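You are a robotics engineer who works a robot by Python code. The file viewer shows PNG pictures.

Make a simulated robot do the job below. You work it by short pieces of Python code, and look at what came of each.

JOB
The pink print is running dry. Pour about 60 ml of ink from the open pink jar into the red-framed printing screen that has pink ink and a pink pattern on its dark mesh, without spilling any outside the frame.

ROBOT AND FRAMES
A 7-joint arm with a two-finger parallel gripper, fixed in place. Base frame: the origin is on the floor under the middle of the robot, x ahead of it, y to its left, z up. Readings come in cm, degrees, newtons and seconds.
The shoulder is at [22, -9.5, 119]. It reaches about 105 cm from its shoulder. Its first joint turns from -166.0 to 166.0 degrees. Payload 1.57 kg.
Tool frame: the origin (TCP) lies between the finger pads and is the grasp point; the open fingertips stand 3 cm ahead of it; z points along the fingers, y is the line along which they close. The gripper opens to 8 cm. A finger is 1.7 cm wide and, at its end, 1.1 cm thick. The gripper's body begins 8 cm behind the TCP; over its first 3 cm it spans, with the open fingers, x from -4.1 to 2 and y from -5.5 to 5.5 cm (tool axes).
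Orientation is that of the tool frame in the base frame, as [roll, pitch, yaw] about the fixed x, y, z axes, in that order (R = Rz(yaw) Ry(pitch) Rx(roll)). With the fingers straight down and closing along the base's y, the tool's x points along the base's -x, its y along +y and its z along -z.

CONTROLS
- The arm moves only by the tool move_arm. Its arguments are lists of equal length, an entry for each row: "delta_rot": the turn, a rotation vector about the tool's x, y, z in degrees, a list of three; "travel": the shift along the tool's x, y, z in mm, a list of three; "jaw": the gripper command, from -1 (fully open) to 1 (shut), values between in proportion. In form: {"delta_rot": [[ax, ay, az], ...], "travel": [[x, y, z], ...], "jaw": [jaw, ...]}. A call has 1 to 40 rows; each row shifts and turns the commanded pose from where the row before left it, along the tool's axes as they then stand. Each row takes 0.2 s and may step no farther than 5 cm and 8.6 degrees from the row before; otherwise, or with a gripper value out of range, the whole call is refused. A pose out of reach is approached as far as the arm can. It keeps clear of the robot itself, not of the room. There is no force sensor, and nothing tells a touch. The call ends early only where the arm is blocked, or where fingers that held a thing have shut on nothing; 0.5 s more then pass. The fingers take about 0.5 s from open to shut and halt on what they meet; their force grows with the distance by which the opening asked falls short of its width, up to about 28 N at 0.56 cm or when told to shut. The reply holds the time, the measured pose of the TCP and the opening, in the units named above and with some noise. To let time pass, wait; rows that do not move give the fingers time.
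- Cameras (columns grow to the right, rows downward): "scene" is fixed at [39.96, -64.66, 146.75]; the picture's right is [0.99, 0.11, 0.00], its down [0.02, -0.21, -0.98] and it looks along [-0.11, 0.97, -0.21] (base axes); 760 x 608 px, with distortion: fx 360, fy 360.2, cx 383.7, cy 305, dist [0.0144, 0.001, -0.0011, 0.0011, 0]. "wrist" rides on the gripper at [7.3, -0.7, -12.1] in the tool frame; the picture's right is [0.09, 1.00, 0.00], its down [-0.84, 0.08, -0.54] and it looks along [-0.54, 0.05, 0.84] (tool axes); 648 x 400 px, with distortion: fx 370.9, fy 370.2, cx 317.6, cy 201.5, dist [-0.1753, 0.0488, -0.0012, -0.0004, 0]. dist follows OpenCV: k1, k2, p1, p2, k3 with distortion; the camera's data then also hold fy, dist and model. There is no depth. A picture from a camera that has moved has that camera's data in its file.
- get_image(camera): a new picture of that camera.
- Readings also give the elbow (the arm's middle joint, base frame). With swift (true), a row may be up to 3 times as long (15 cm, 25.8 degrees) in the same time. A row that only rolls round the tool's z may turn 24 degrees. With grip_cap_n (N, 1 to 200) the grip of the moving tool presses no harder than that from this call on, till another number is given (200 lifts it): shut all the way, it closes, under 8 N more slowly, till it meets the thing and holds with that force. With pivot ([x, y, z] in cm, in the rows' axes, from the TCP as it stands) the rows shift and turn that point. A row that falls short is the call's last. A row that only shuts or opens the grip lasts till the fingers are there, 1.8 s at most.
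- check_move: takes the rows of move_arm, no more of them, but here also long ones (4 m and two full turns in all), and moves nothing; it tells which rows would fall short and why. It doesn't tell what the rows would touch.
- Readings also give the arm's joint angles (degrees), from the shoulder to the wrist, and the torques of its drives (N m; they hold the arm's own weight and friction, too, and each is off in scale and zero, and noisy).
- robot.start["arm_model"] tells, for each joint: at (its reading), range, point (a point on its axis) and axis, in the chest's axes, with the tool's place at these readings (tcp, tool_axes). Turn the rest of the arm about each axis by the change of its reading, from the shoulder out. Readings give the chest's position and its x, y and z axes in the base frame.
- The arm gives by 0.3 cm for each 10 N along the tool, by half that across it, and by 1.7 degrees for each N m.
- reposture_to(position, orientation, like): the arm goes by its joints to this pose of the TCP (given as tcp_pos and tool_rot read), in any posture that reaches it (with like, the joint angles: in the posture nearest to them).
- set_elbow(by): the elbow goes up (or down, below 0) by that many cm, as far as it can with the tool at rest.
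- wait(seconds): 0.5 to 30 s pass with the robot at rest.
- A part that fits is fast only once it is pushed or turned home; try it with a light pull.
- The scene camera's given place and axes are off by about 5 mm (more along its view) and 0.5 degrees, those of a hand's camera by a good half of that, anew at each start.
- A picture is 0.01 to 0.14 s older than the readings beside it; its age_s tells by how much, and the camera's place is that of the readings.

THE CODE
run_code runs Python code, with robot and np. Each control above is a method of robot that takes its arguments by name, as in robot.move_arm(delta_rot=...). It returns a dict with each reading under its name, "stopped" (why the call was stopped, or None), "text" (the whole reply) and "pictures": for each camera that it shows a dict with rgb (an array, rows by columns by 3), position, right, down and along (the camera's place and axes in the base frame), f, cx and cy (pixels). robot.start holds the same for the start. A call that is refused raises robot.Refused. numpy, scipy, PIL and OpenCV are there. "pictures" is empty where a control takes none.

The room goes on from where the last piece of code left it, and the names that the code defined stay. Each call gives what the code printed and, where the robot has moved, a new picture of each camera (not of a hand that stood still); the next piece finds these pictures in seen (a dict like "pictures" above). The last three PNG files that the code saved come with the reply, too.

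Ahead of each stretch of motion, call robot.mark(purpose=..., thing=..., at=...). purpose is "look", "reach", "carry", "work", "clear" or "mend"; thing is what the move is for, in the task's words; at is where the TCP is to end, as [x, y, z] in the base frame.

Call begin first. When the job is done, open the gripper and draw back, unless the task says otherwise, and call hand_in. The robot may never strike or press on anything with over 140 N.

Request:
begin()

```text
The code runs in /workdir/runs/start0.
time_s: 0.0
tcp_pos: [33.17, 43.65, 123.12]
tool_rot: [180.0, 0.0, -180.0]
opening: 7.98
joint angles: [-75.3, 18.8, 3.7, 97.1, -22.5, 75.7, 58.2]
joint torques: [-1.44, -19.72, 0.78, -9.13, 0.13, -0.08, 0.06]
elbow: [26.3, 7.79, 158.92]
chest position: [22.11, -0.0, 118.92]
chest axes: [[1.0, -0.0002, -0.0007], [0.0002, 1.0, -0.0004], [0.0007, 0.0004, 1.0]]
at 0 s; pictures: scene, wrist
```

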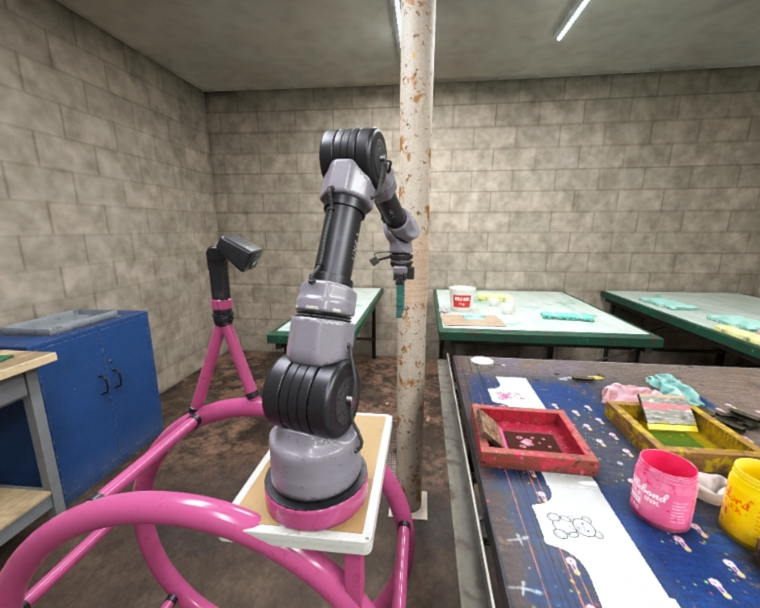

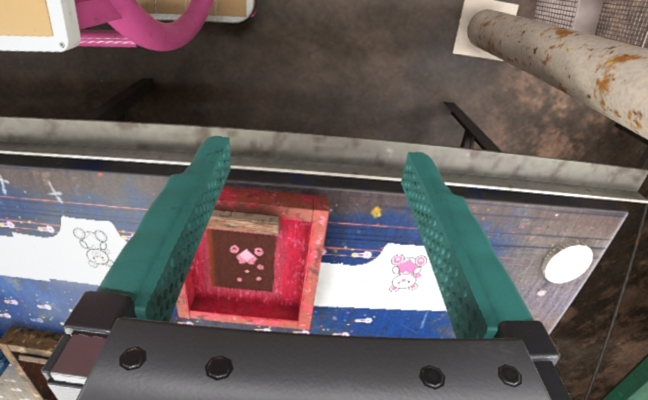

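```python
import cv2, json
from PIL import Image
s=robot.start
for k,v in s.items():
    if k!='pictures': print(k, v)
for c,p in s['pictures'].items():
    print(c,{k:v for k,v in p.items() if k!='rgb'})
sc=s['pictures']['scene']; wr=s['pictures']['wrist']
def crop(p,x0,y0,x1,y1,k,name):
    im=Image.fromarray(p['rgb']).crop((x0,y0,x1,y1)).resize((int((x1-x0)*k),int((y1-y0)*k)),Image.LANCZOS); im.save(name)
crop(sc,440,340,760,608,4,'a.png')
crop(wr,0,0,648,400,2,'b.png')
```

```text
stopped None
text time_s: 0.0
tcp_pos: [33.17, 43.65, 123.12]
tool_rot: [180.0, 0.0, -180.0]
opening: 7.98
joint angles: [-75.3, 18.8, 3.7, 97.1, -22.5, 75.7, 58.2]
joint torques: [-1.44, -19.72, 0.78, -9.13, 0.13, -0.08, 0.06]
elbow: [26.3, 7.79, 158.92]
chest position: [22.11, -0.0, 118.92]
chest axes: [[1.0, -0.0002, -0.0007], [0.0002, 1.0, -0.0004], [0.0007, 0.0004, 1.0]]
time_s 0.0
tcp_pos [33.17, 43.65, 123.12]
tool_rot [180.0, 0.0, -180.0]
opening 7.98
joint angles [-75.3, 18.8, 3.7, 97.1, -22.5, 75.7, 58.2]
joint torques [-1.44, -19.72, 0.78, -9.13, 0.13, -0.08, 0.06]
elbow [26.3, 7.79, 158.92]
chest position [22.11, -0.0, 118.92]
chest axes [[1.0, -0.0002, -0.0007], [0.0002, 1.0, -0.0004], [0.0007, 0.0004, 1.0]]
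arm_model {'at': [-75.35, 18.8, 3.65, 97.07, -22.53, 75.66, 58.17], 'range': [[-164.0, 164.0], [-84.0, 118.0], [-147.0, 147.0], [2.0, 147.0], [-164.0, 164.0], [-164.0, 164.0], [-172.0, 172.0]], 'point': [[-0.07, -9.55, -14.94], [-0.08, -9.55, 0.06], [0.97, -5.49, 12.4], [4.15, 7.76, 39.9], [6.62, 20.39, 38.19], [10.97, 43.58, 26.78], [10.98, 43.58, 19.78]], 'axis': [[0.0007, 0.0004, -1.0], [-0.9675, 0.2529, -0.0006], [0.0809, 0.3115, 0.9468], [-0.9808, 0.194, 0.0199], [0.1662, 0.8848, -0.4352], [-0.7352, 0.4572, -0.5004], [0.0007, 0.0006, -1.0]], 'slides': [False, False, False, False, False, False, False], 'tcp': [10.99, 43.59, 4.28], 'tool_axes': [[-1.0, 0.0003, -0.0007], [0.0003, 1.0, 0.0006], [0.0007, 0.0006, -1.0]]}
scene {'position': array([ 39.96, -64.66, 146.75]), 'right': array([0.9941, 0.1082, 0.    ]), 'down': array([ 0.0224, -0.2057, -0.9784]), 'along': array([-0.1059,  0.9726, -0.2069]), 'f': 360.0, 'cx': 383.7, 'cy': 305.0, 'fy': 360.2, 'dist': array([ 0.0144,  0.001 , -0.0011,  0.0011,  0.    ]), 'model': 'radial', 'age_s': 0.027}
wrist {'position': array([ 25.86,  43.01, 135.2 ]), 'right': array([-0.0899,  0.996 , -0.0013]), 'down': array([0.8373, 0.0763, 0.5414]), 'along': array([ 0.5393,  0.0476, -0.8408]), 'f': 370.9, 'cx': 317.6, 'cy': 201.5, 'fy': 370.2, 'dist': array([-0.1753,  0.0488, -0.0012, -0.0004,  0.    ]), 'model': 'radial', 'age_s': 0.044}
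at 0 s; pictures: a.png, b.png
```

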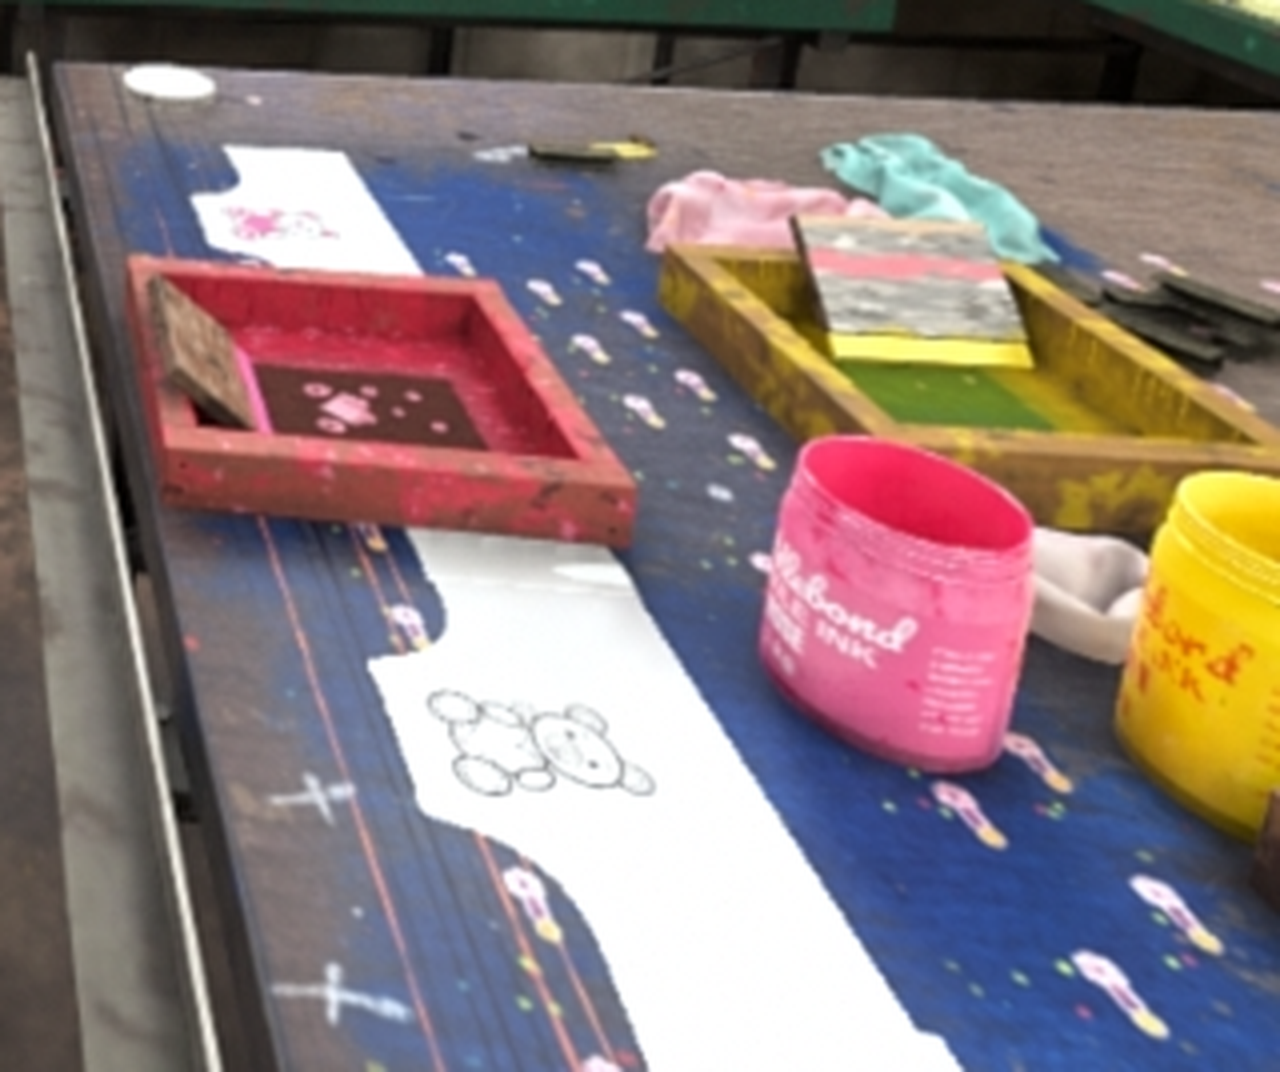

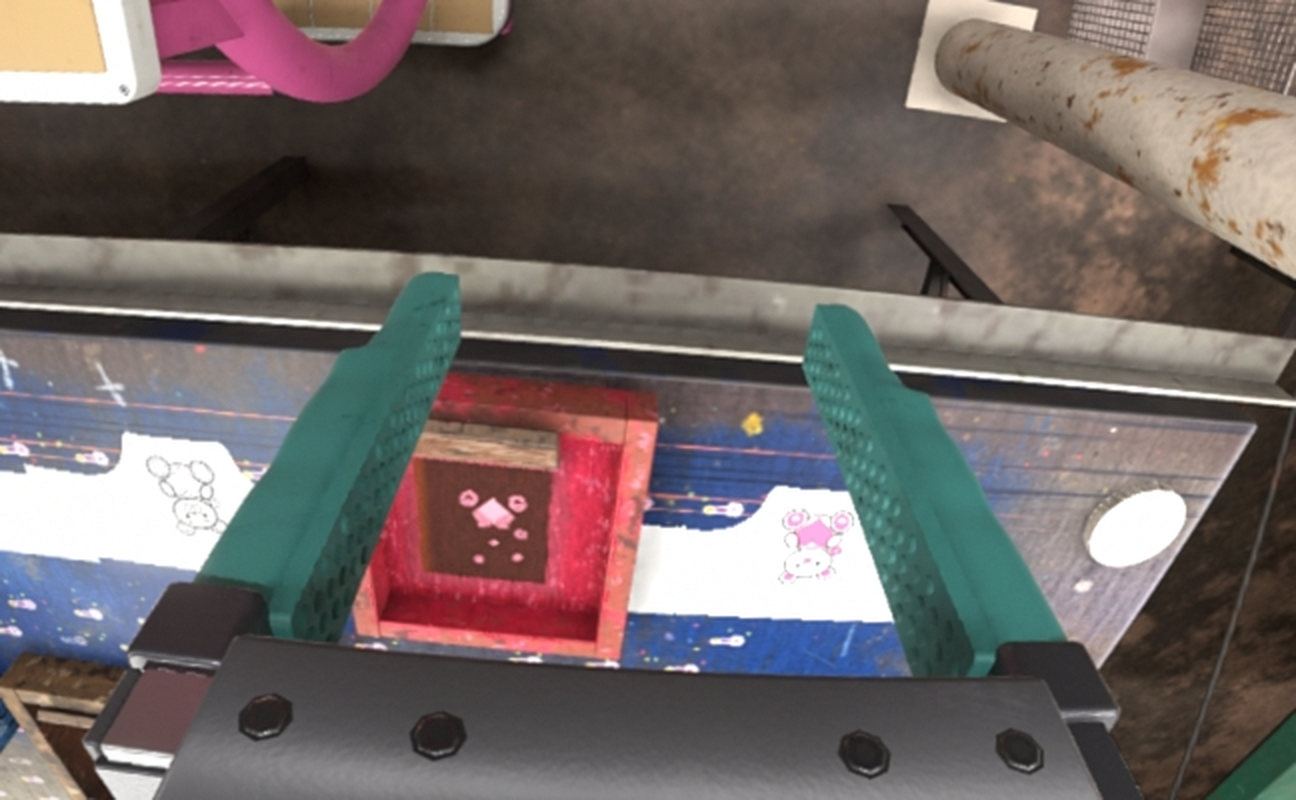

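```python
def Kd(p): return np.array([[p['f'],0,p['cx']],[0,p['fy'],p['cy']],[0,0,1.]]), np.array(p['dist'],float)
def Rc(p):
    R=np.array([p['right'],p['down'],p['along']],float); u,_,vt=np.linalg.svd(R); return u@vt
def ray(p,u,v):
    K,d=Kd(p)
    q=cv2.undistortPointsIter(np.array([[[u,v]]],float),K,d,None,None,(3,100,1e-9))[0,0]
    r=Rc(p).T@np.array([q[0],q[1],1]); return np.array(p['position'],float), r/np.linalg.norm(r)
def proj(p,X):
    K,d=Kd(p); X=np.atleast_2d(np.array(X,float)); Y=(X-p['position'])@Rc(p).T
    return cv2.projectPoints(Y,np.zeros(3),np.zeros(3),K,d)[0][:,0]
def onz(p,u,v,z):
    o,r=ray(p,u,v); return o+r*(z-o[2])/r[2]
def tri(*obs):
    A=np.zeros((3,3));b=np.zeros(3);L=[]
    for p,u,v in obs:
        o,r=ray(p,u,v);M=np.eye(3)-np.outer(r,r);A+=M;b+=M@o;L.append((M,o))
    X=np.linalg.solve(A,b);return X,[np.linalg.norm(M@(X-o)) for M,o in L]
np.set_printoptions(precision=2,suppress=True)
S=lambda x,y:(sc,440+x/4-.5,340+y/4-.5); W=lambda x,y:(wr,x/2-.5,y/2-.5)
for n,a,b in [('star',(255,222),(818,535)),('lid',(170,80),(1136,526)),('cross',(315,797),(110,385)),('reddot',(191,641),(200,349)),('screenstar',(347,407),(492,513)),('fr far right',(497,282),(619,658)),('fr far left',(130,256),(657,420)),('near right',(635,484),(357,636)),('foot',(453,706),(201,471)),('foot2',(481,775),(159,467))]:
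    print(n,*tri(S(*a),W(*b)))
crop(sc,610,435,730,545,10,'a.png')
crop(sc,460,390,610,485,8,'b.png')
```

```text
star [70.4  63.61 86.07] [np.float64(0.32638790185718713), np.float64(0.3263879018571806)]
lid [66.95 94.66 87.77] [np.float64(0.9844795325408293), np.float64(0.9844795325408335)]
cross [60.33  0.21 85.  ] [np.float64(0.025883334007985273), np.float64(0.025883334007994575)]
reddot [55.86 10.09 85.3 ] [np.float64(0.04048440060421665), np.float64(0.040484400604229684)]
screenstar [70.68 34.14 85.81] [np.float64(0.38954495173251447), np.float64(0.3895449517325363)]
fr far right [85.13 46.68 89.72] [np.float64(0.563120939195415), np.float64(0.5631209391953825)]
fr far left [56.6  47.31 90.14] [np.float64(0.4946641201389644), np.float64(0.49466412013895733)]
near right [84.25 21.16 89.89] [np.float64(0.21270864228675038), np.float64(0.2127086422867598)]
foot [69.1   6.88 85.16] [np.float64(0.18224274740480967), np.float64(0.18224274740480692)]
foot2 [69.1   2.53 85.04] [np.float64(0.07943079894853797), np.float64(0.07943079894856099)]
at 0 s; pictures: a.png, b.png
```

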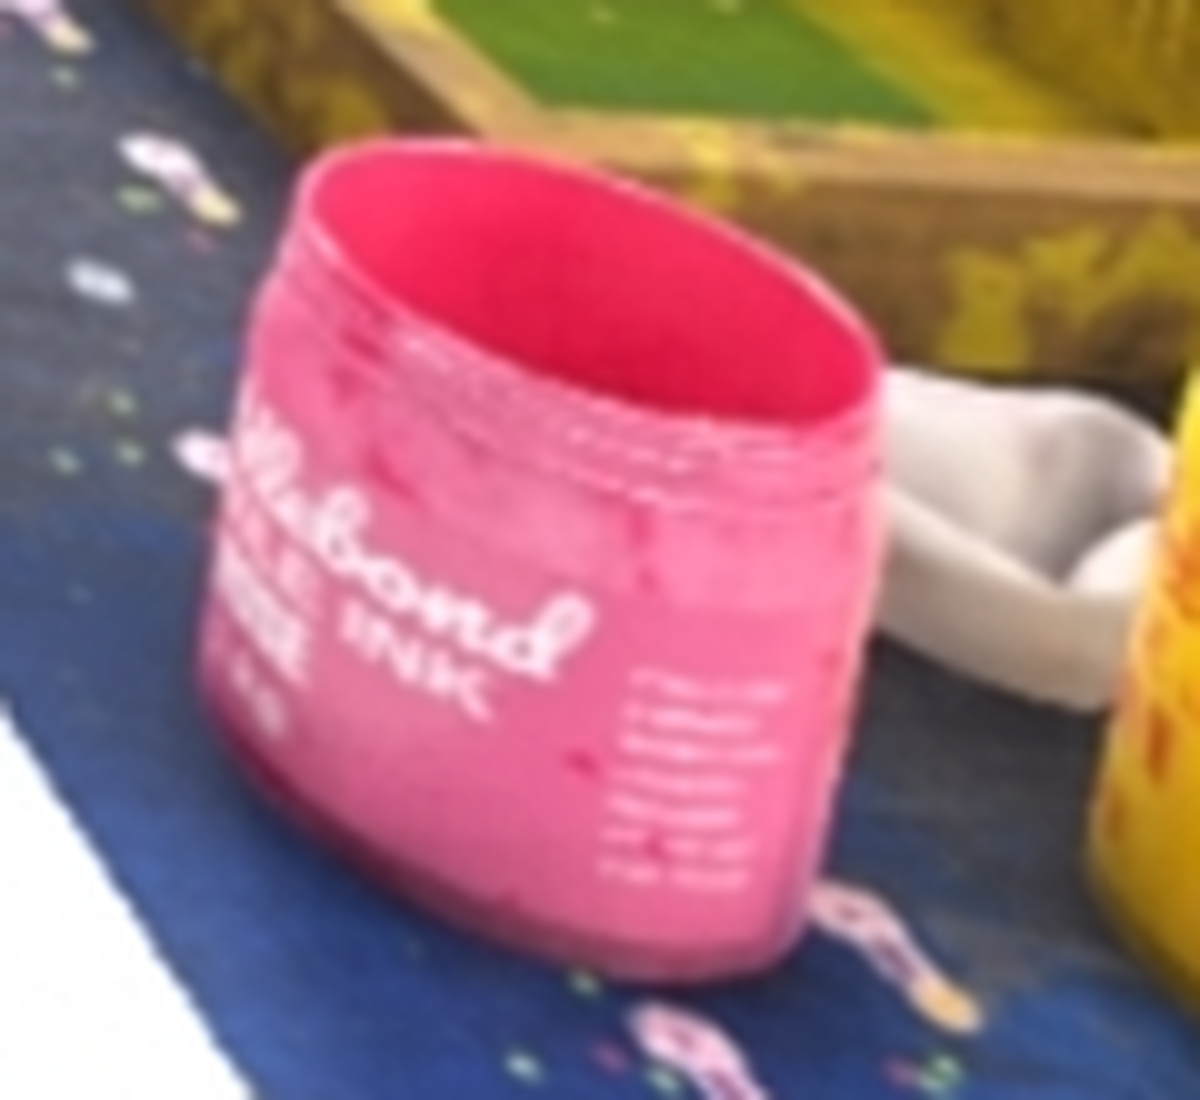

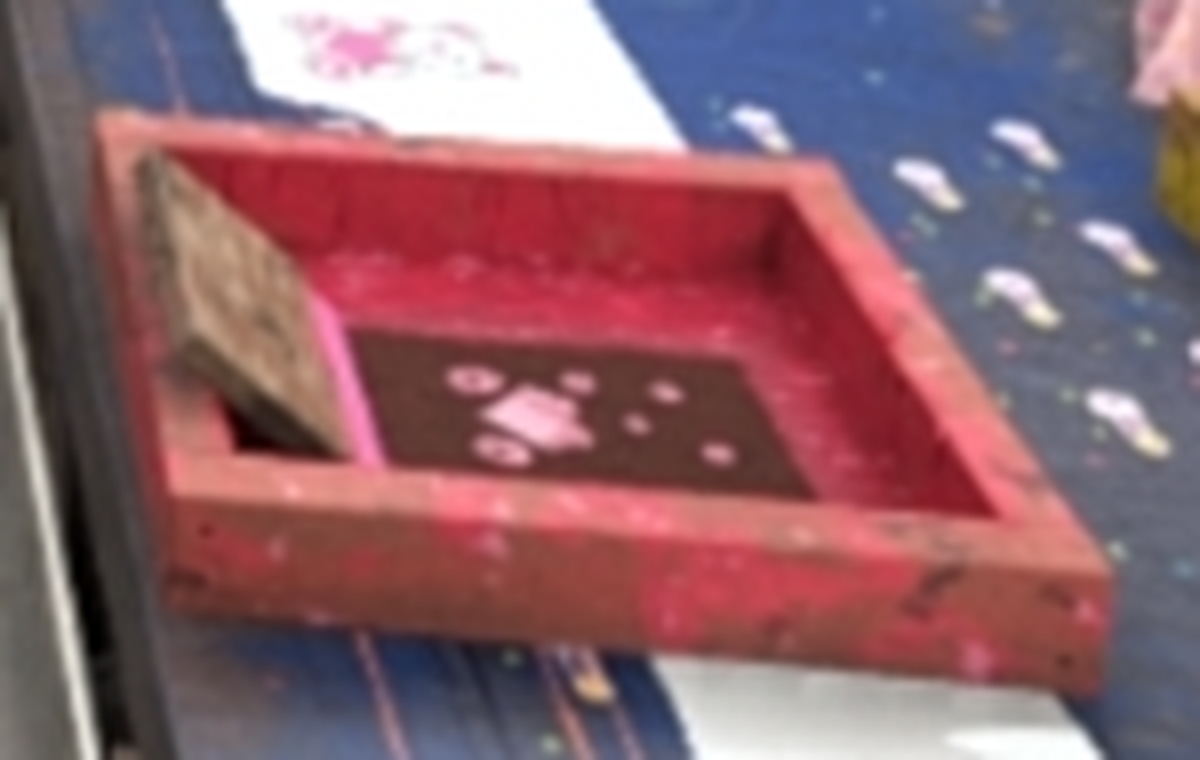

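```python
from scipy.optimize import least_squares
J=lambda L:np.array([(610+x/10-.5,435+y/10-.5) for x,y in L])
rim=J([(300,195),(320,160),(380,140),(470,143),(560,162),(660,196),(760,252),(840,315),(882,370),(870,410),(820,430),(740,432),(650,412),(560,384),(470,345),(380,292),(320,238)])
bot=J([(200,690),(225,755),(300,830),(400,895),(500,945),(600,972),(700,985),(770,965),(800,930)])
sides=J([(255,310),(232,450),(208,600),(200,660),(885,540),(862,680),(830,820),(815,890)])
def circ(c,r,z,n=360):
    t=np.linspace(0,2*np.pi,n);return np.c_[c[0]+r*np.cos(t),c[1]+r*np.sin(t),np.full(n,z)]
def dmin(P,Q): return np.min(np.linalg.norm(P[:,None]-Q[None],axis=2),axis=1)
def res(x,zt):
    cx,cy,R,r,H,rb=x;out=[]
    for u,v in rim: out.append(np.linalg.norm(onz(sc,u,v,zt+H)[:2]-[cx,cy])-r)
    for u,v in bot: out.append(np.linalg.norm(onz(sc,u,v,zt+.3)[:2]-[cx,cy])-rb)
    for u,v in sides:
        o,d=ray(sc,u,v);d=d[:2]/np.linalg.norm(d[:2]);e=np.array([cx,cy])-o[:2];out.append(abs(d[0]*e[1]-d[1]*e[0])-R)
    out.append((R-rb-0.1))
    return out
for zt in (84.5,85.1,85.6):
    f=least_squares(res,[86,5,5,4.7,11,5],args=(zt,));print(zt,f.x,np.std(f.fun))
for n,q in dict(yellowL=(1118,720),yellowB=(1240,835),rag=(1030,630),rag2=(1120,662),yframe=(800,440),yfr2=(1060,530),yf3=(662,300)).items(): print(n,onz(*S(*q),85.1))
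for q in [(100,115),(835,160),(1112,572),(170,492),(170,148),(785,190),(1000,517),(237,450)]: print(onz(sc,460+q[0]/8-.5,390+q[1]/8-.5,89.7))
for q in [(350,328),(738,357),(812,495),(385,465),(1100,697),(170,608)]: print(onz(sc,460+q[0]/8-.5,390+q[1]/8-.5,85.3))
```

```text
84.5 [88.26  4.39  4.98  4.37 17.38  5.91] 1.1397848452218875
85.1 [87.79  3.73  4.93  4.33 17.21  5.85] 1.1287706153794457
85.6 [87.4   3.17  4.89  4.29 17.07  5.8 ] 1.1195920928775296
yellowL [104.35  10.51  85.1 ]
yellowB [104.54   3.47  85.1 ]
rag [104.6   17.16  85.1 ]
rag2 [107.77  15.09  85.1 ]
yframe [102.16  35.35  85.1 ]
yfr2 [113.    27.03  85.1 ]
yf3 [102.14  55.11  85.1 ]
[57.19 48.54 89.7 ]
[86.   48.02 89.7 ]
[84.63 21.51 89.7 ]
[56.06 22.32 89.7 ]
[59.64 45.98 89.7 ]
[83.15 45.27 89.7 ]
[82.39 24.06 89.7 ]
[58.66 24.96 89.7 ]
[65.88 40.61 85.3 ]
[80.11 40.24 85.3 ]
[79.67 31.46 85.3 ]
[65.19 31.54 85.3 ]
[84.74 21.49 85.3 ]
[56.32 22.52 85.3 ]
at 0 s; pictures: none, as the robot has not moved
```

```python
def fitc(P):
    A=np.c_[2*P[:,:2],np.ones(len(P))];b=(P[:,:2]**2).sum(1);s=np.linalg.lstsq(A,b,rcond=None)[0];c=s[:2];r=np.sqrt(s[2]+c@c);return c,r,np.std(np.linalg.norm(P[:,:2]-c,axis=1))
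for z in (85.1,85.6): print('bot',z,fitc(np.array([onz(sc,u,v,z) for u,v in bot])))
for z in (95,96,97,98,99,100): print('rim',z,fitc(np.array([onz(sc,u,v,z) for u,v in rim])))
for u,v in sides:
    o,d=ray(sc,u,v);print(np.degrees(np.arctan2(d[1],d[0])))
f=least_squares(res,[91,8,5,4.7,12,5],args=(85.1,));print(f.x,np.std(f.fun),f.fun)
```

```text
bot 85.1 (array([92.67, 10.82]), np.float64(5.2220880611032365), np.float64(0.03967367948741797))
bot 85.6 (array([92.24, 10.21]), np.float64(5.179735359879901), np.float64(0.039351914041440485))
rim 95 (array([95.64, 14.99]), np.float64(5.0427435256631465), np.float64(0.12237867521769803))
rim 96 (array([94.56, 13.45]), np.float64(4.945299206325818), np.float64(0.12001386989948054))
rim 97 (array([93.49, 11.91]), np.float64(4.84785488699114), np.float64(0.1176490645812502))
rim 98 (array([92.41, 10.38]), np.float64(4.75041056765334), np.float64(0.11528425926302248))
rim 99 (array([91.34,  8.84]), np.float64(4.652966248317501), np.float64(0.11291945394478771))
rim 100 (array([90.26,  7.3 ]), np.float64(4.555521928981252), np.float64(0.11055464862655176))
58.33459006282816
58.350588367253934
58.36270182431962
58.35036370758534
51.74730607161003
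51.710001913333976
51.7548075587912
51.769104412924406
[92.43 10.43  5.28  4.75 12.87  5.19] 0.08480377302795529 [ 0.04  0.03  0.08  0.08  0.05  0.03 -0.22 -0.2   0.05  0.13  0.16  0.18
 -0.01 -0.09 -0.15 -0.11 -0.03  0.04  0.07 -0.   -0.06  0.05 -0.04  0.04
 -0.04 -0.04 -0.03 -0.01  0.01 -0.01  0.    0.06 -0.01 -0.03 -0.01]
at 0 s; pictures: none, as the robot has not moved
```

```python
from scipy.spatial.transform import Rotation as Ro, Slerp
def Rrpy(r): return Ro.from_euler('xyz',r,degrees=True).as_matrix()
def Rtool(phi,th=0):
    a=np.radians(phi);y=np.array([np.cos(a),np.sin(a),0]);z=np.array([0,0,-1.]);x=np.cross(y,z)
    R=np.c_[x,y,z]
    return R@Ro.from_rotvec([-np.radians(th),0,0]).as_matrix()   # th>0: fingers swing toward +phi
cmd={'p':np.array(s['tcp_pos']),'R':Rrpy(s['tool_rot']),'jaw':-1.}
def rows(poses,jaws,p=None,R=None):
    p=cmd['p'] if p is None else p;R=cmd['R'] if R is None else R
    dr=[];tr=[]
    for q,Q in poses:
        tr.append((R.T@(q-p)*10).tolist());dr.append(Ro.from_matrix(R.T@Q).as_rotvec(degrees=True).tolist());p,R=q,Q
    return dict(delta_rot=dr,travel=tr,jaw=[float(j) for j in jaws])
def prof(n,ramp=.3):
    t=(np.arange(n)+.5)/n;v=np.minimum(1,np.minimum(t,1-t)/ramp);v=np.sin(v*np.pi/2);return np.cumsum(v)/v.sum()
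def line(p1,R1,n,p0=None,R0=None,ramp=.3):
    p0=cmd['p'] if p0 is None else p0;R0=cmd['R'] if R0 is None else R0
    sl=Slerp([0,1],Ro.from_matrix([R0,R1]));return [(p0+(np.array(p1)-p0)*u,sl(min(u,1)).as_matrix()) for u in prof(n,ramp)]
log=[]
def go(poses,jaws=None,**k):
    if jaws is None: jaws=[cmd['jaw']]*len(poses)
    r=robot.move_arm(**rows(poses,jaws),**k);cmd['p'],cmd['R']=poses[-1];cmd['jaw']=jaws[-1];log.append(r)
    print(r['text']);print('err',np.array(r['tcp_pos'])-cmd['p'],Ro.from_matrix(cmd['R'].T@Rrpy(r['tool_rot'])).as_rotvec(degrees=True));return r
jc=np.array([92.43,10.43]);phi=40;e=np.array([np.cos(np.radians(phi)),np.sin(np.radians(phi)),0])
pg=np.r_[jc,0]+4.8*e
print(Rtool(40,60))
P=[(pg+[0,0,108],Rtool(phi)),(pg+[0,0,97],Rtool(phi)),(pg+[0,0,106],Rtool(phi)),(np.array([80,39,104.]),Rtool(phi,30)),(np.array([77,37,103.]),Rtool(phi,60)),(np.array([75,35,102.]),Rtool(phi,85))]
print(robot.check_move(**rows(P,[0]*len(P)))['text'])
tq=[robot.get_image(camera='scene') for i in range(6)]
print(tq[0].keys()); print(tq[0]['text'])
```

```text
[[-0.64  0.38  0.66]
 [ 0.77  0.32  0.56]
 [ 0.    0.87 -0.5 ]]
every row is in reach
dict_keys(['stopped', 'text', 'taken', 'pictures'])
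taken
at 0 s; pictures: scene, wrist
```

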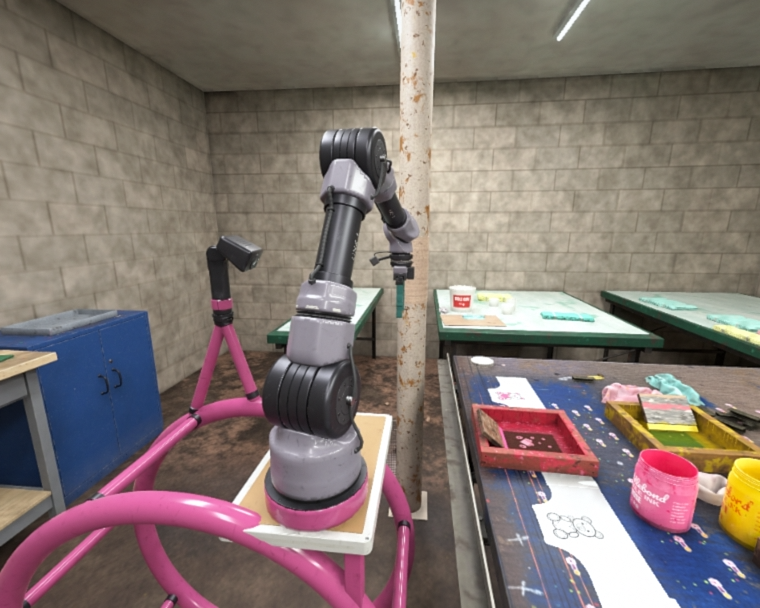

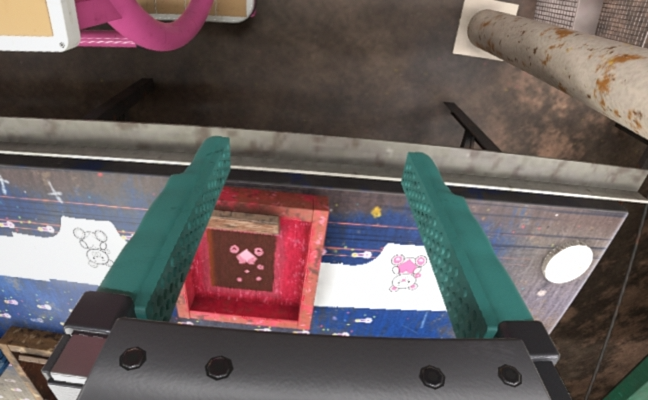

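```python
def avg(cam,n=8):
    L=[robot.get_image(camera=cam)['pictures'][cam] for i in range(n)]
    p=dict(L[-1]);p['fl']=np.mean([q['rgb'].astype(float) for q in L],0);p['rgb']=p['fl'].round().astype(np.uint8)
    for k in ('position','right','down','along'): p[k]=np.mean([q[k] for q in L],0)
    return p
sc0=avg('scene');wr0=avg('wrist')
tgt=pg+[0,0,107]
robot.mark(purpose='reach',thing='open pink jar',at=tgt.tolist())
P=line(tgt,Rtool(phi),22)
r=go(P,list(np.linspace(-1,0.0,22)))
wr1=avg('wrist');sc1=avg('scene')
crop(wr1,100,0,500,300,3.5,'a.png');crop(sc1,560,340,760,560,5,'b.png')
```

```text
time_s: 5.5
tcp_pos: [95.92, 13.26, 107.14]
tool_rot: [-179.8, 0.0, 130.4]
opening: 4.0
joint angles: [-22.5, 59.9, -13.6, 48.4, -13.0, 86.6, 36.4]
joint torques: [-1.5, -33.77, -1.59, -9.41, -0.08, 0.03, 0.06]
elbow: [59.06, 4.8, 137.33]
joints allow a turn about the tool's z of: [190.0, -220.0]
chest position: [22.16, -0.07, 118.97]
chest axes: [[1.0, 0.0, -0.0012], [0.0, 1.0, 0.0], [0.0012, 0.0, 1.0]]
err [-0.19 -0.26  0.14] [ 0.2 -0.  -0.4]
at 6 s; pictures: scene, wrist, a.png, b.png
```

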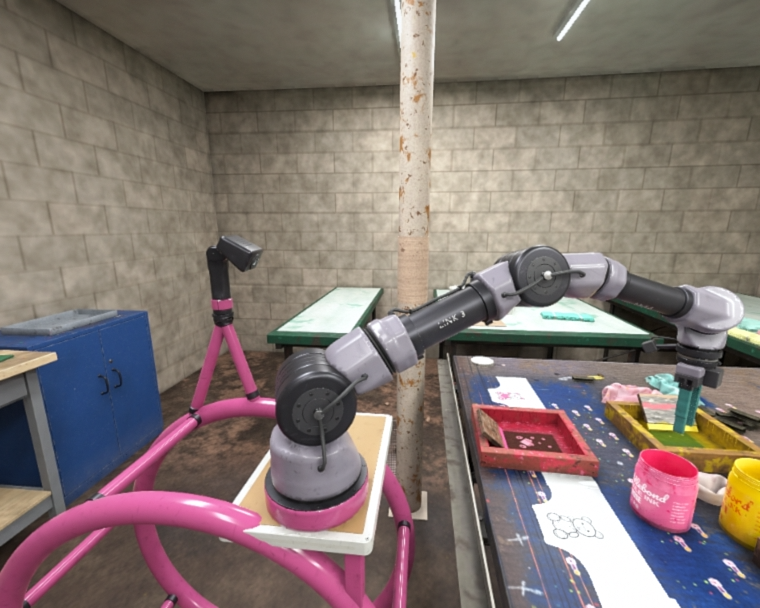

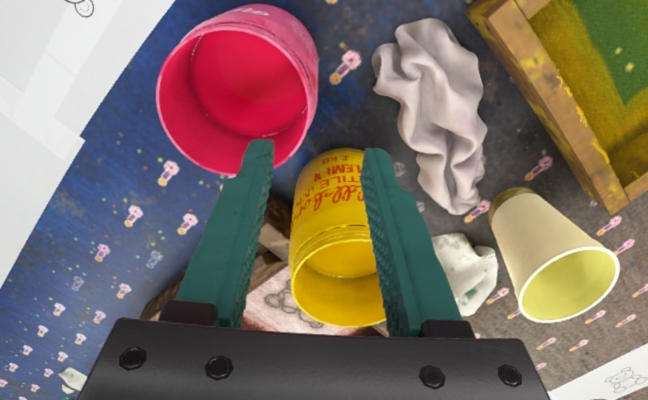

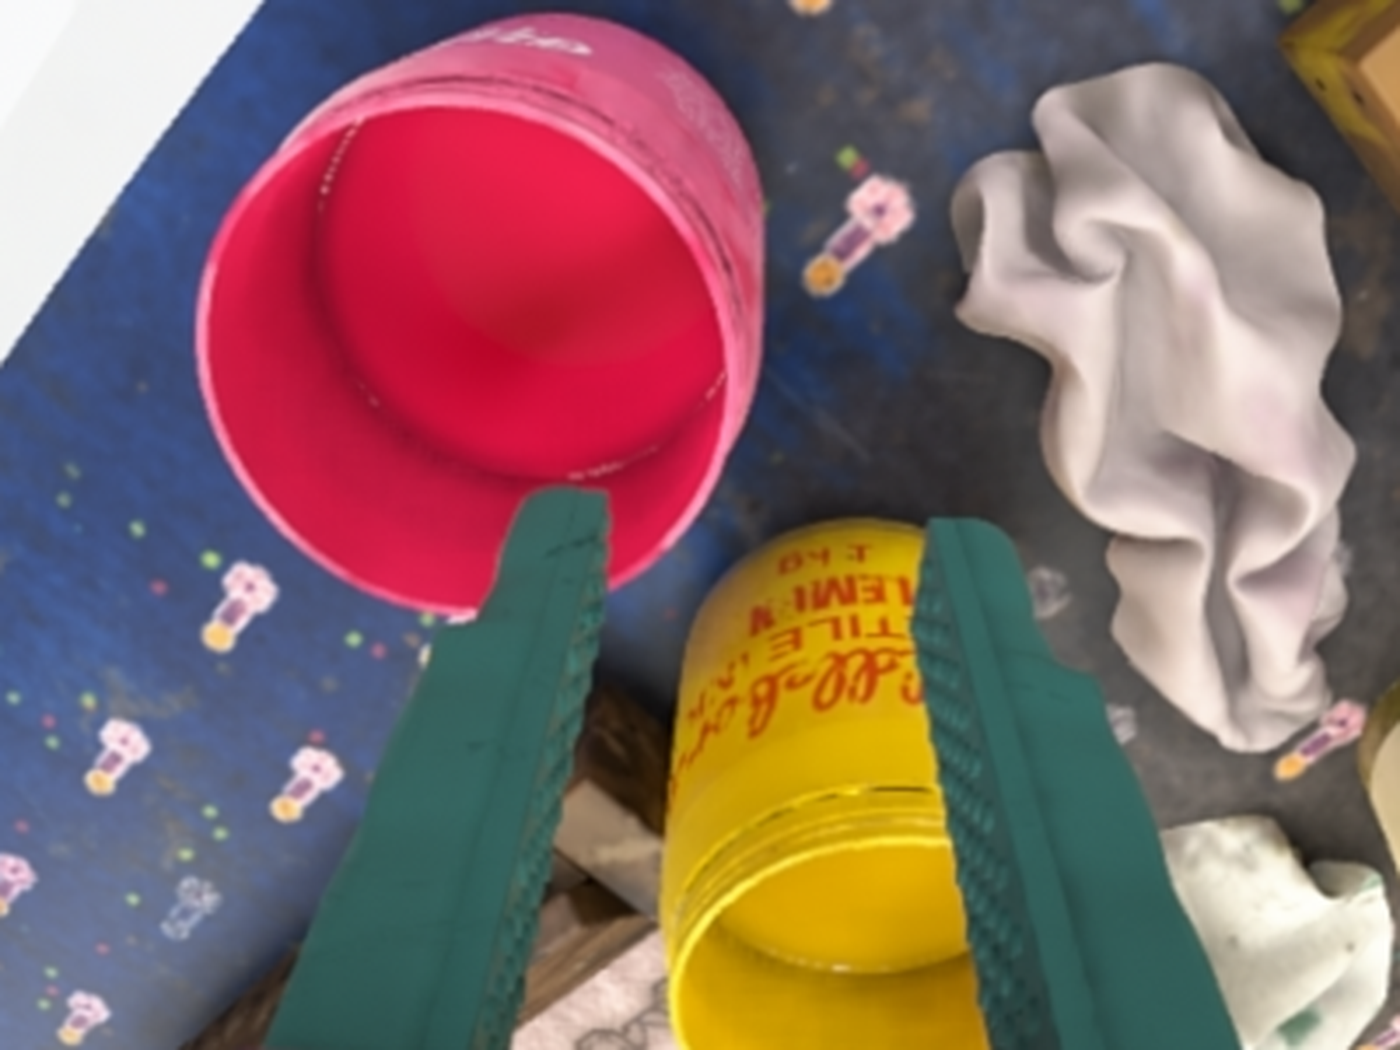

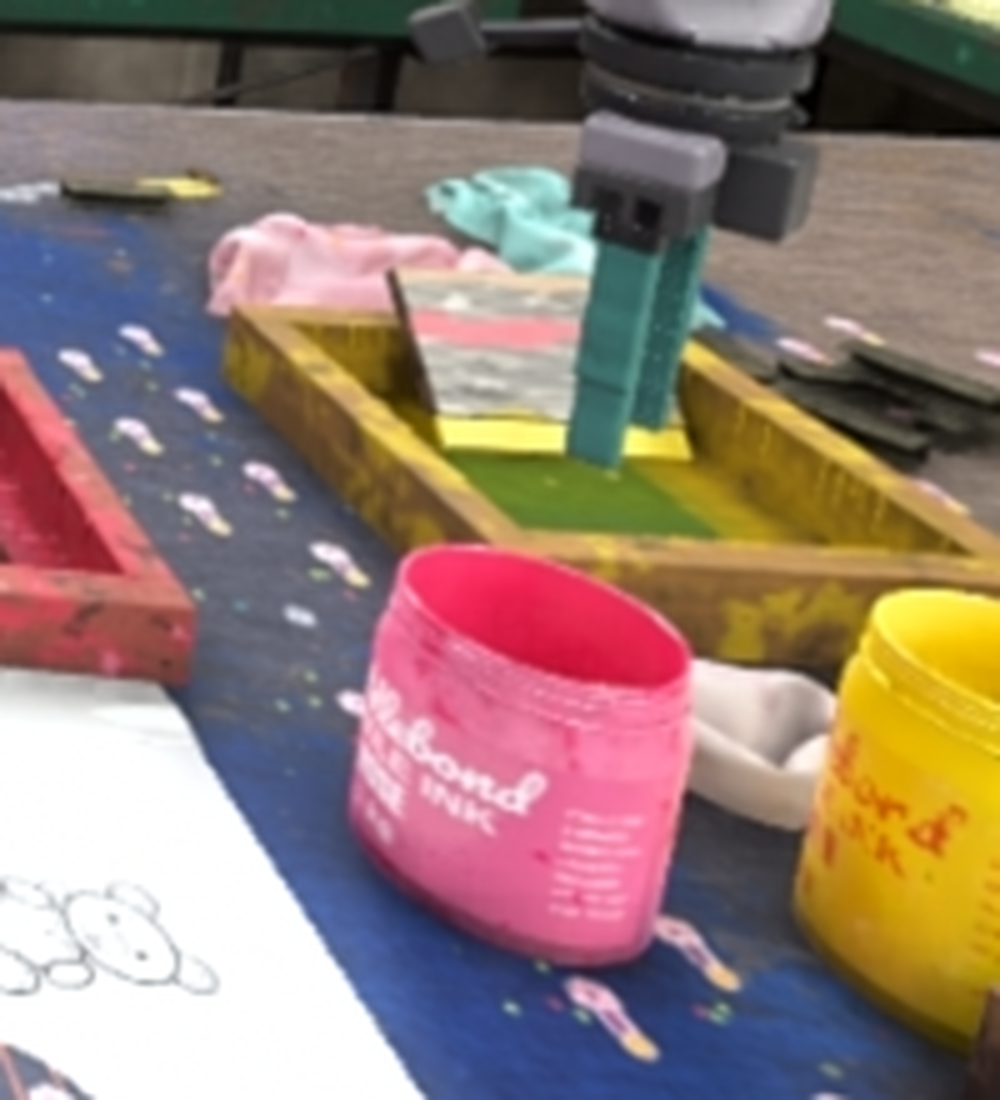

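```python
from scipy.ndimage import map_coordinates, gaussian_filter
A=lambda L:np.array([(100+x/3.5-.5,y/3.5-.5) for x,y in L])
rimw=A([(201,335),(215,250),(262,178),(340,120),(440,100),(530,113),(620,160),(690,240),(728,330),(728,430),(700,505),(640,572),(420,610),(330,583),(260,518),(215,425)])
ink=A([(358,122),(338,155),(325,190),(317,260),(332,335),(373,402),(440,455),(510,477),(580,476),(620,466),(655,449),(712,395),(724,375)])
botw=A([(408,200),(420,265),(460,325),(520,355),(580,363),(650,345)])
for z in (97,97.5,98,98.5): print('rim',z,fitc(np.array([onz(wr1,u,v,z) for u,v in rimw])))
for z in (88,89,90,91,92,93): print('ink',z,fitc(np.array([onz(wr1,u,v,z) for u,v in ink])))
for z in (85.3,86,): print('bot',z,fitc(np.array([onz(wr1,u,v,z) for u,v in botw])))
print(wr1['position'],wr1['along'])
def enh(p,x0,y0,x1,y1,k,name,lo=(140,0,30),hi=(255,60,110)):
    f=p.get('fl',p['rgb'])[y0:y1,x0:x1].astype(np.float32);f=cv2.resize(f,None,fx=k,fy=k,interpolation=cv2.INTER_CUBIC)
    f=np.clip((f-lo)/(np.array(hi)-lo),0,1)*255;Image.fromarray(f.astype(np.uint8)).save(name)
enh(wr1,145,0,330,185,6,'a.png')
crop(wr1,145,0,330,185,6,'b.png')
crop(sc0,615,440,715,540,11,'c.png')
# table marks
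print(tri((wr1,*A([(822,276)])[0]),(sc1,560+357/5-.5,340+578/5-.5)))
print(tri((wr1,*A([(217,635)])[0]),(sc1,560+648/5-.5,340+1050/5-.5)))
print(tri((wr1,*A([(245,592)])[0]),(sc1,560+590/5-.5,340+992/5-.5)))
```

```text
rim 97 (array([92.21,  9.36]), np.float64(4.86301371337071), np.float64(0.060436924392294485))
rim 97.5 (array([92.18,  9.57]), np.float64(4.753437018614409), np.float64(0.05907511897561802))
rim 98 (array([92.14,  9.77]), np.float64(4.643860323855291), np.float64(0.05771331355893499))
rim 98.5 (array([92.11,  9.98]), np.float64(4.534283629096763), np.float64(0.056351508142254654))
ink 88 (array([92.29,  8.95]), np.float64(5.275534938481177), np.float64(0.023379726895666832))
ink 89 (array([92.24,  9.26]), np.float64(5.106393068059319), np.float64(0.0226301364212955))
ink 90 (array([92.19,  9.56]), np.float64(4.937251197635925), np.float64(0.021880545946921685))
ink 91 (array([92.14,  9.86]), np.float64(4.768109327213883), np.float64(0.02113095547254737))
ink 92 (array([92.09, 10.17]), np.float64(4.598967456791363), np.float64(0.02038136499817813))
ink 93 (array([92.04, 10.47]), np.float64(4.4298255863687235), np.float64(0.01963177452380514))
bot 85.3 (array([91.95,  9.95]), np.float64(4.026257094821133), np.float64(0.0510512774265132))
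bot 86 (array([91.92, 10.12]), np.float64(3.9430945109799267), np.float64(0.04999681020319436))
[ 90.71  18.45 119.19] [ 0.39 -0.38 -0.84]
(array([92.53, 16.4 , 95.19]), [np.float64(3.371525946572219), np.float64(3.3715259465722416)])
(array([90.89, -3.01, 89.39]), [np.float64(1.6054009280214494), np.float64(1.6054009280214345)])
(array([90.48, -0.98, 89.73]), [np.float64(1.8409191955675956), np.float64(1.8409191955675737)])
at 6 s; pictures: a.png, b.png, c.png
```

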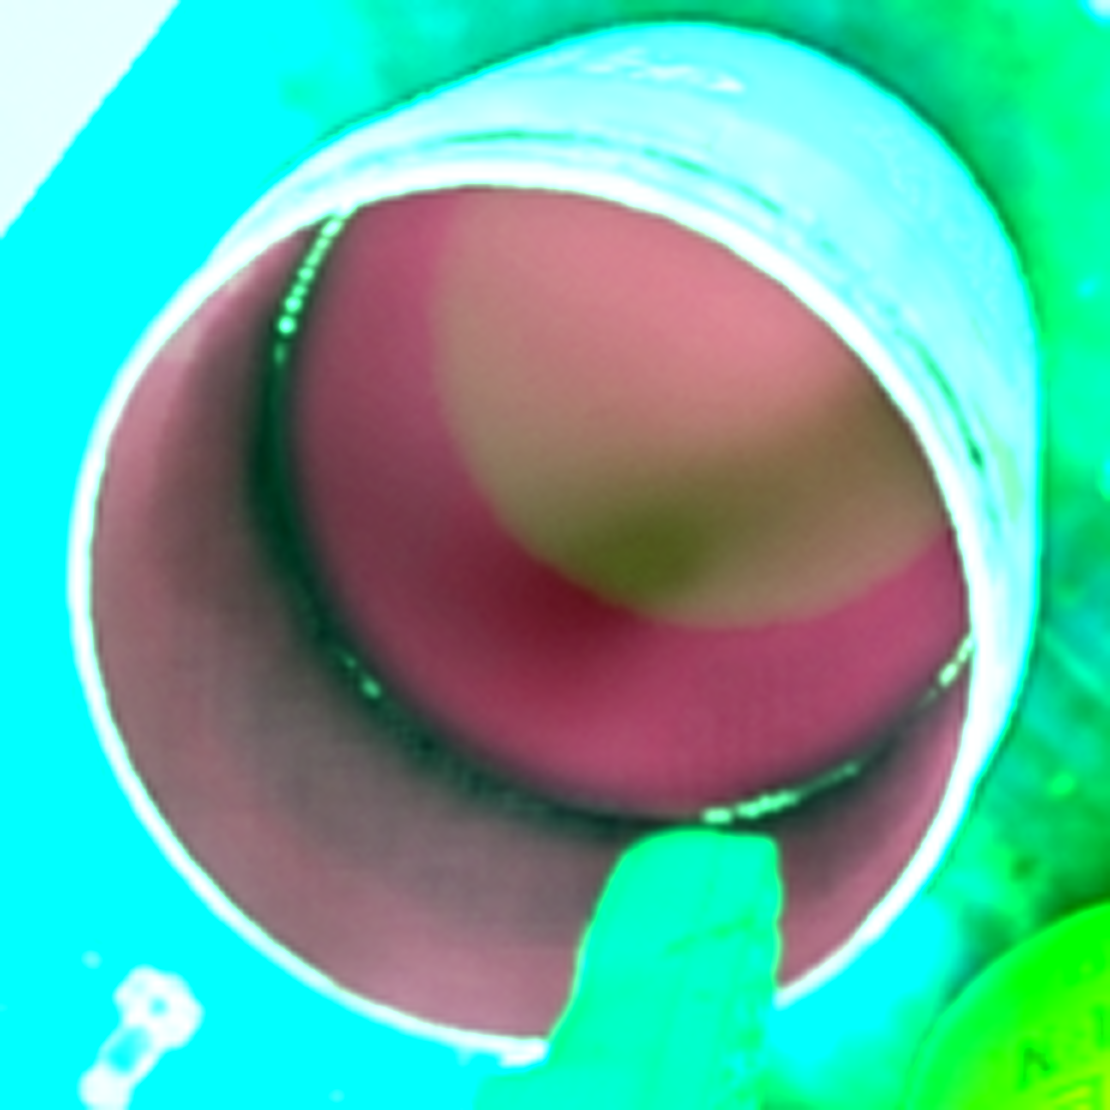

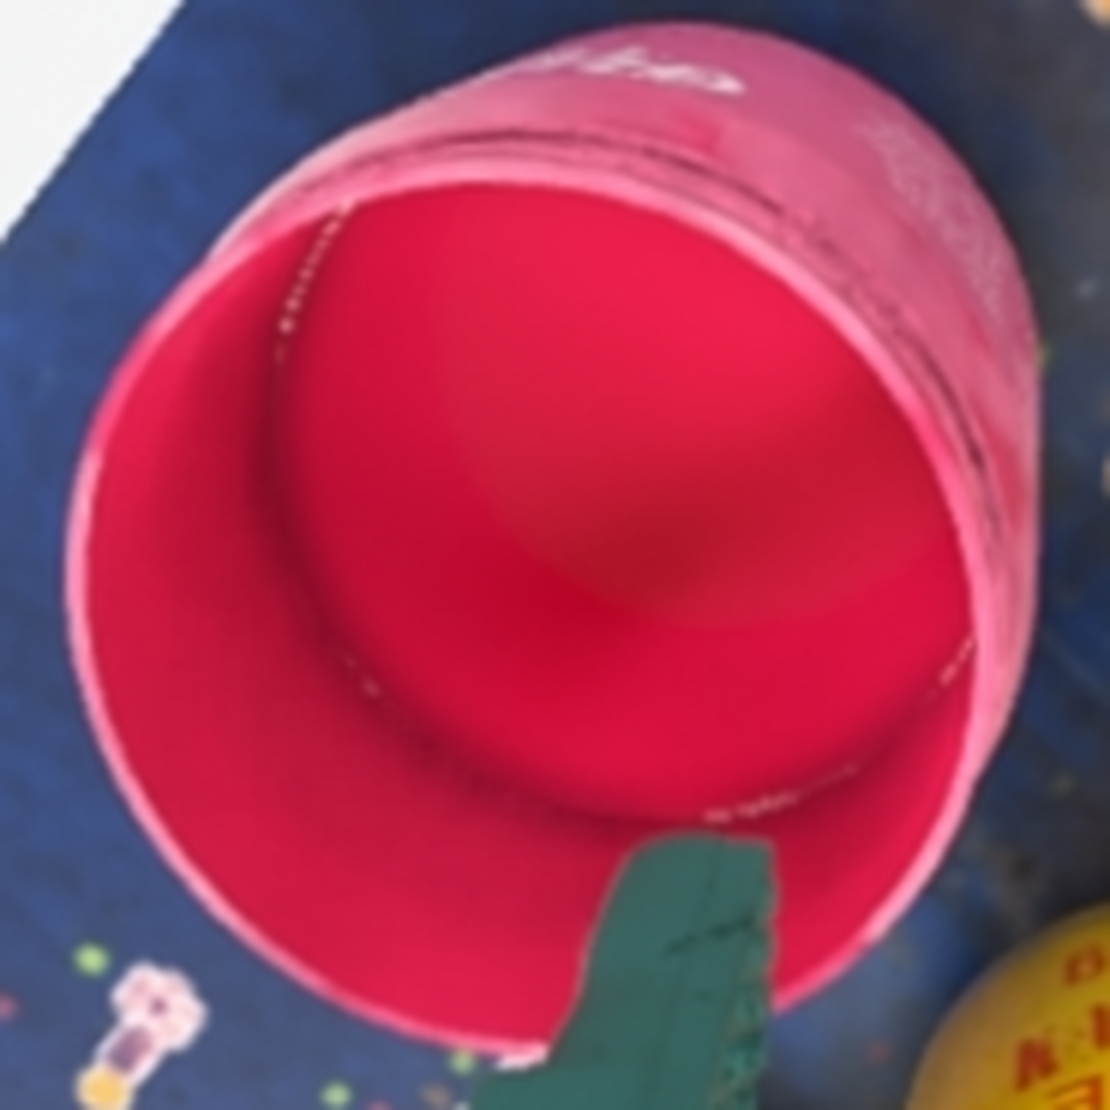

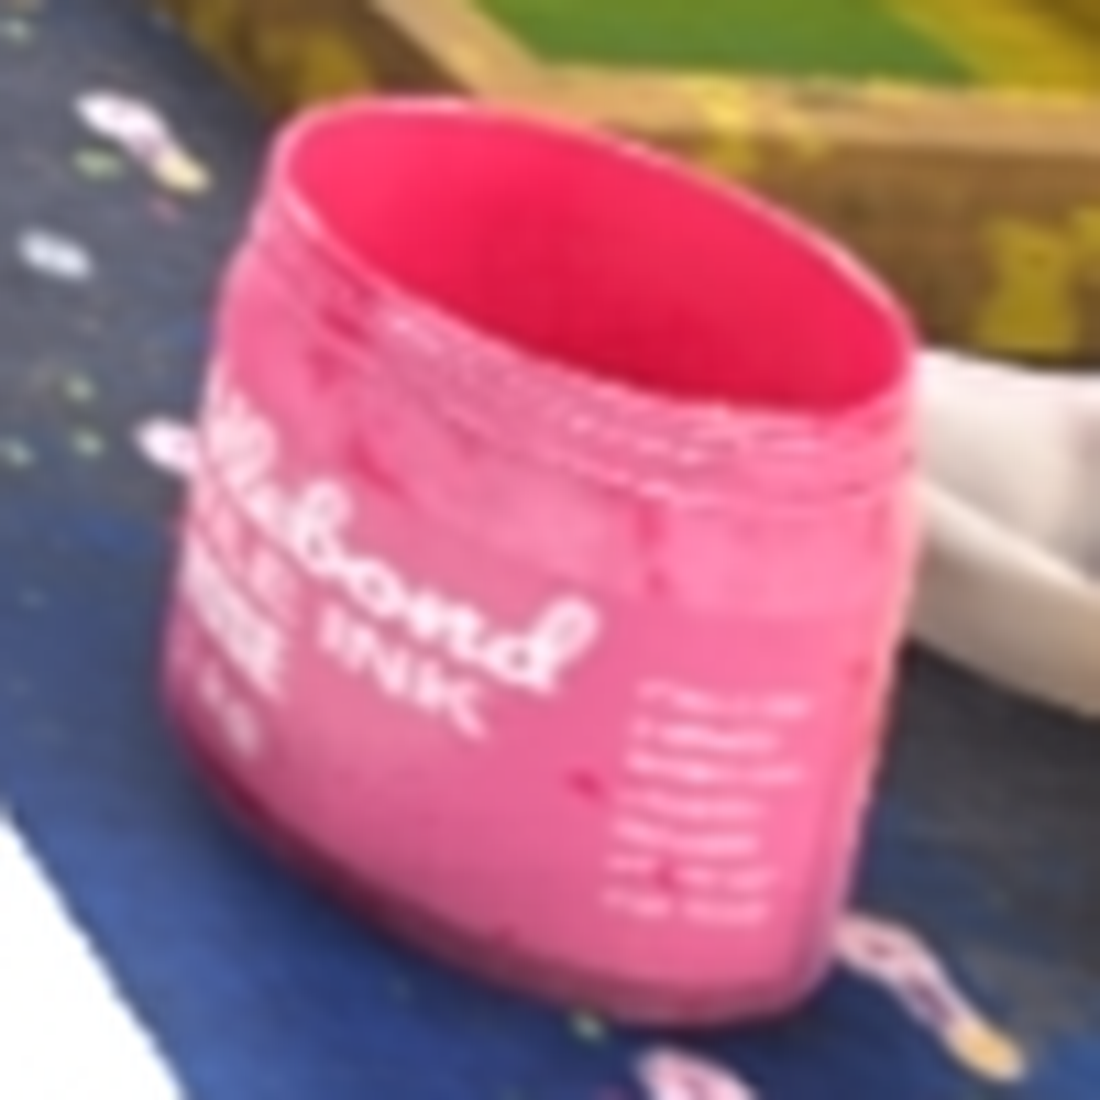

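```python
def ortho(p,x0,x1,y0,y1,z,k=15):
    xs=np.arange(x0,x1,1/k);ys=np.arange(y1,y0,-1/k);X,Y=np.meshgrid(xs,ys)
    P=np.c_[X.ravel(),Y.ravel(),np.full(X.size,z)]
    Yc=(P-p['position'])@Rc(p).T;q=Yc[:,:2]/Yc[:,2:];r2=(q**2).sum(1);d=p['dist'];f=1+d[0]*r2+d[1]*r2**2
    u=(q[:,0]*f+2*d[2]*q[:,0]*q[:,1]+d[3]*(r2+2*q[:,0]**2))*p['f']+p['cx'];v=(q[:,1]*f+d[2]*(r2+2*q[:,1]**2)+2*d[3]*q[:,0]*q[:,1])*p['fy']+p['cy']
    return cv2.remap(p['rgb'],u.reshape(X.shape).astype(np.float32),v.reshape(X.shape).astype(np.float32),cv2.INTER_CUBIC)
a=ortho(sc0,70,115,-15,30,85.2);b=ortho(wr1,70,115,-15,30,85.2)
Image.fromarray(np.hstack([a,b])).save('a.png')
a=ortho(sc0,50,95,-15,75,85.2,12);b=ortho(wr0,50,95,-15,75,85.2,12)
Image.fromarray(np.hstack([a,b])).save('b.png')
```

```text
at 6 s; pictures: a.png, b.png
```

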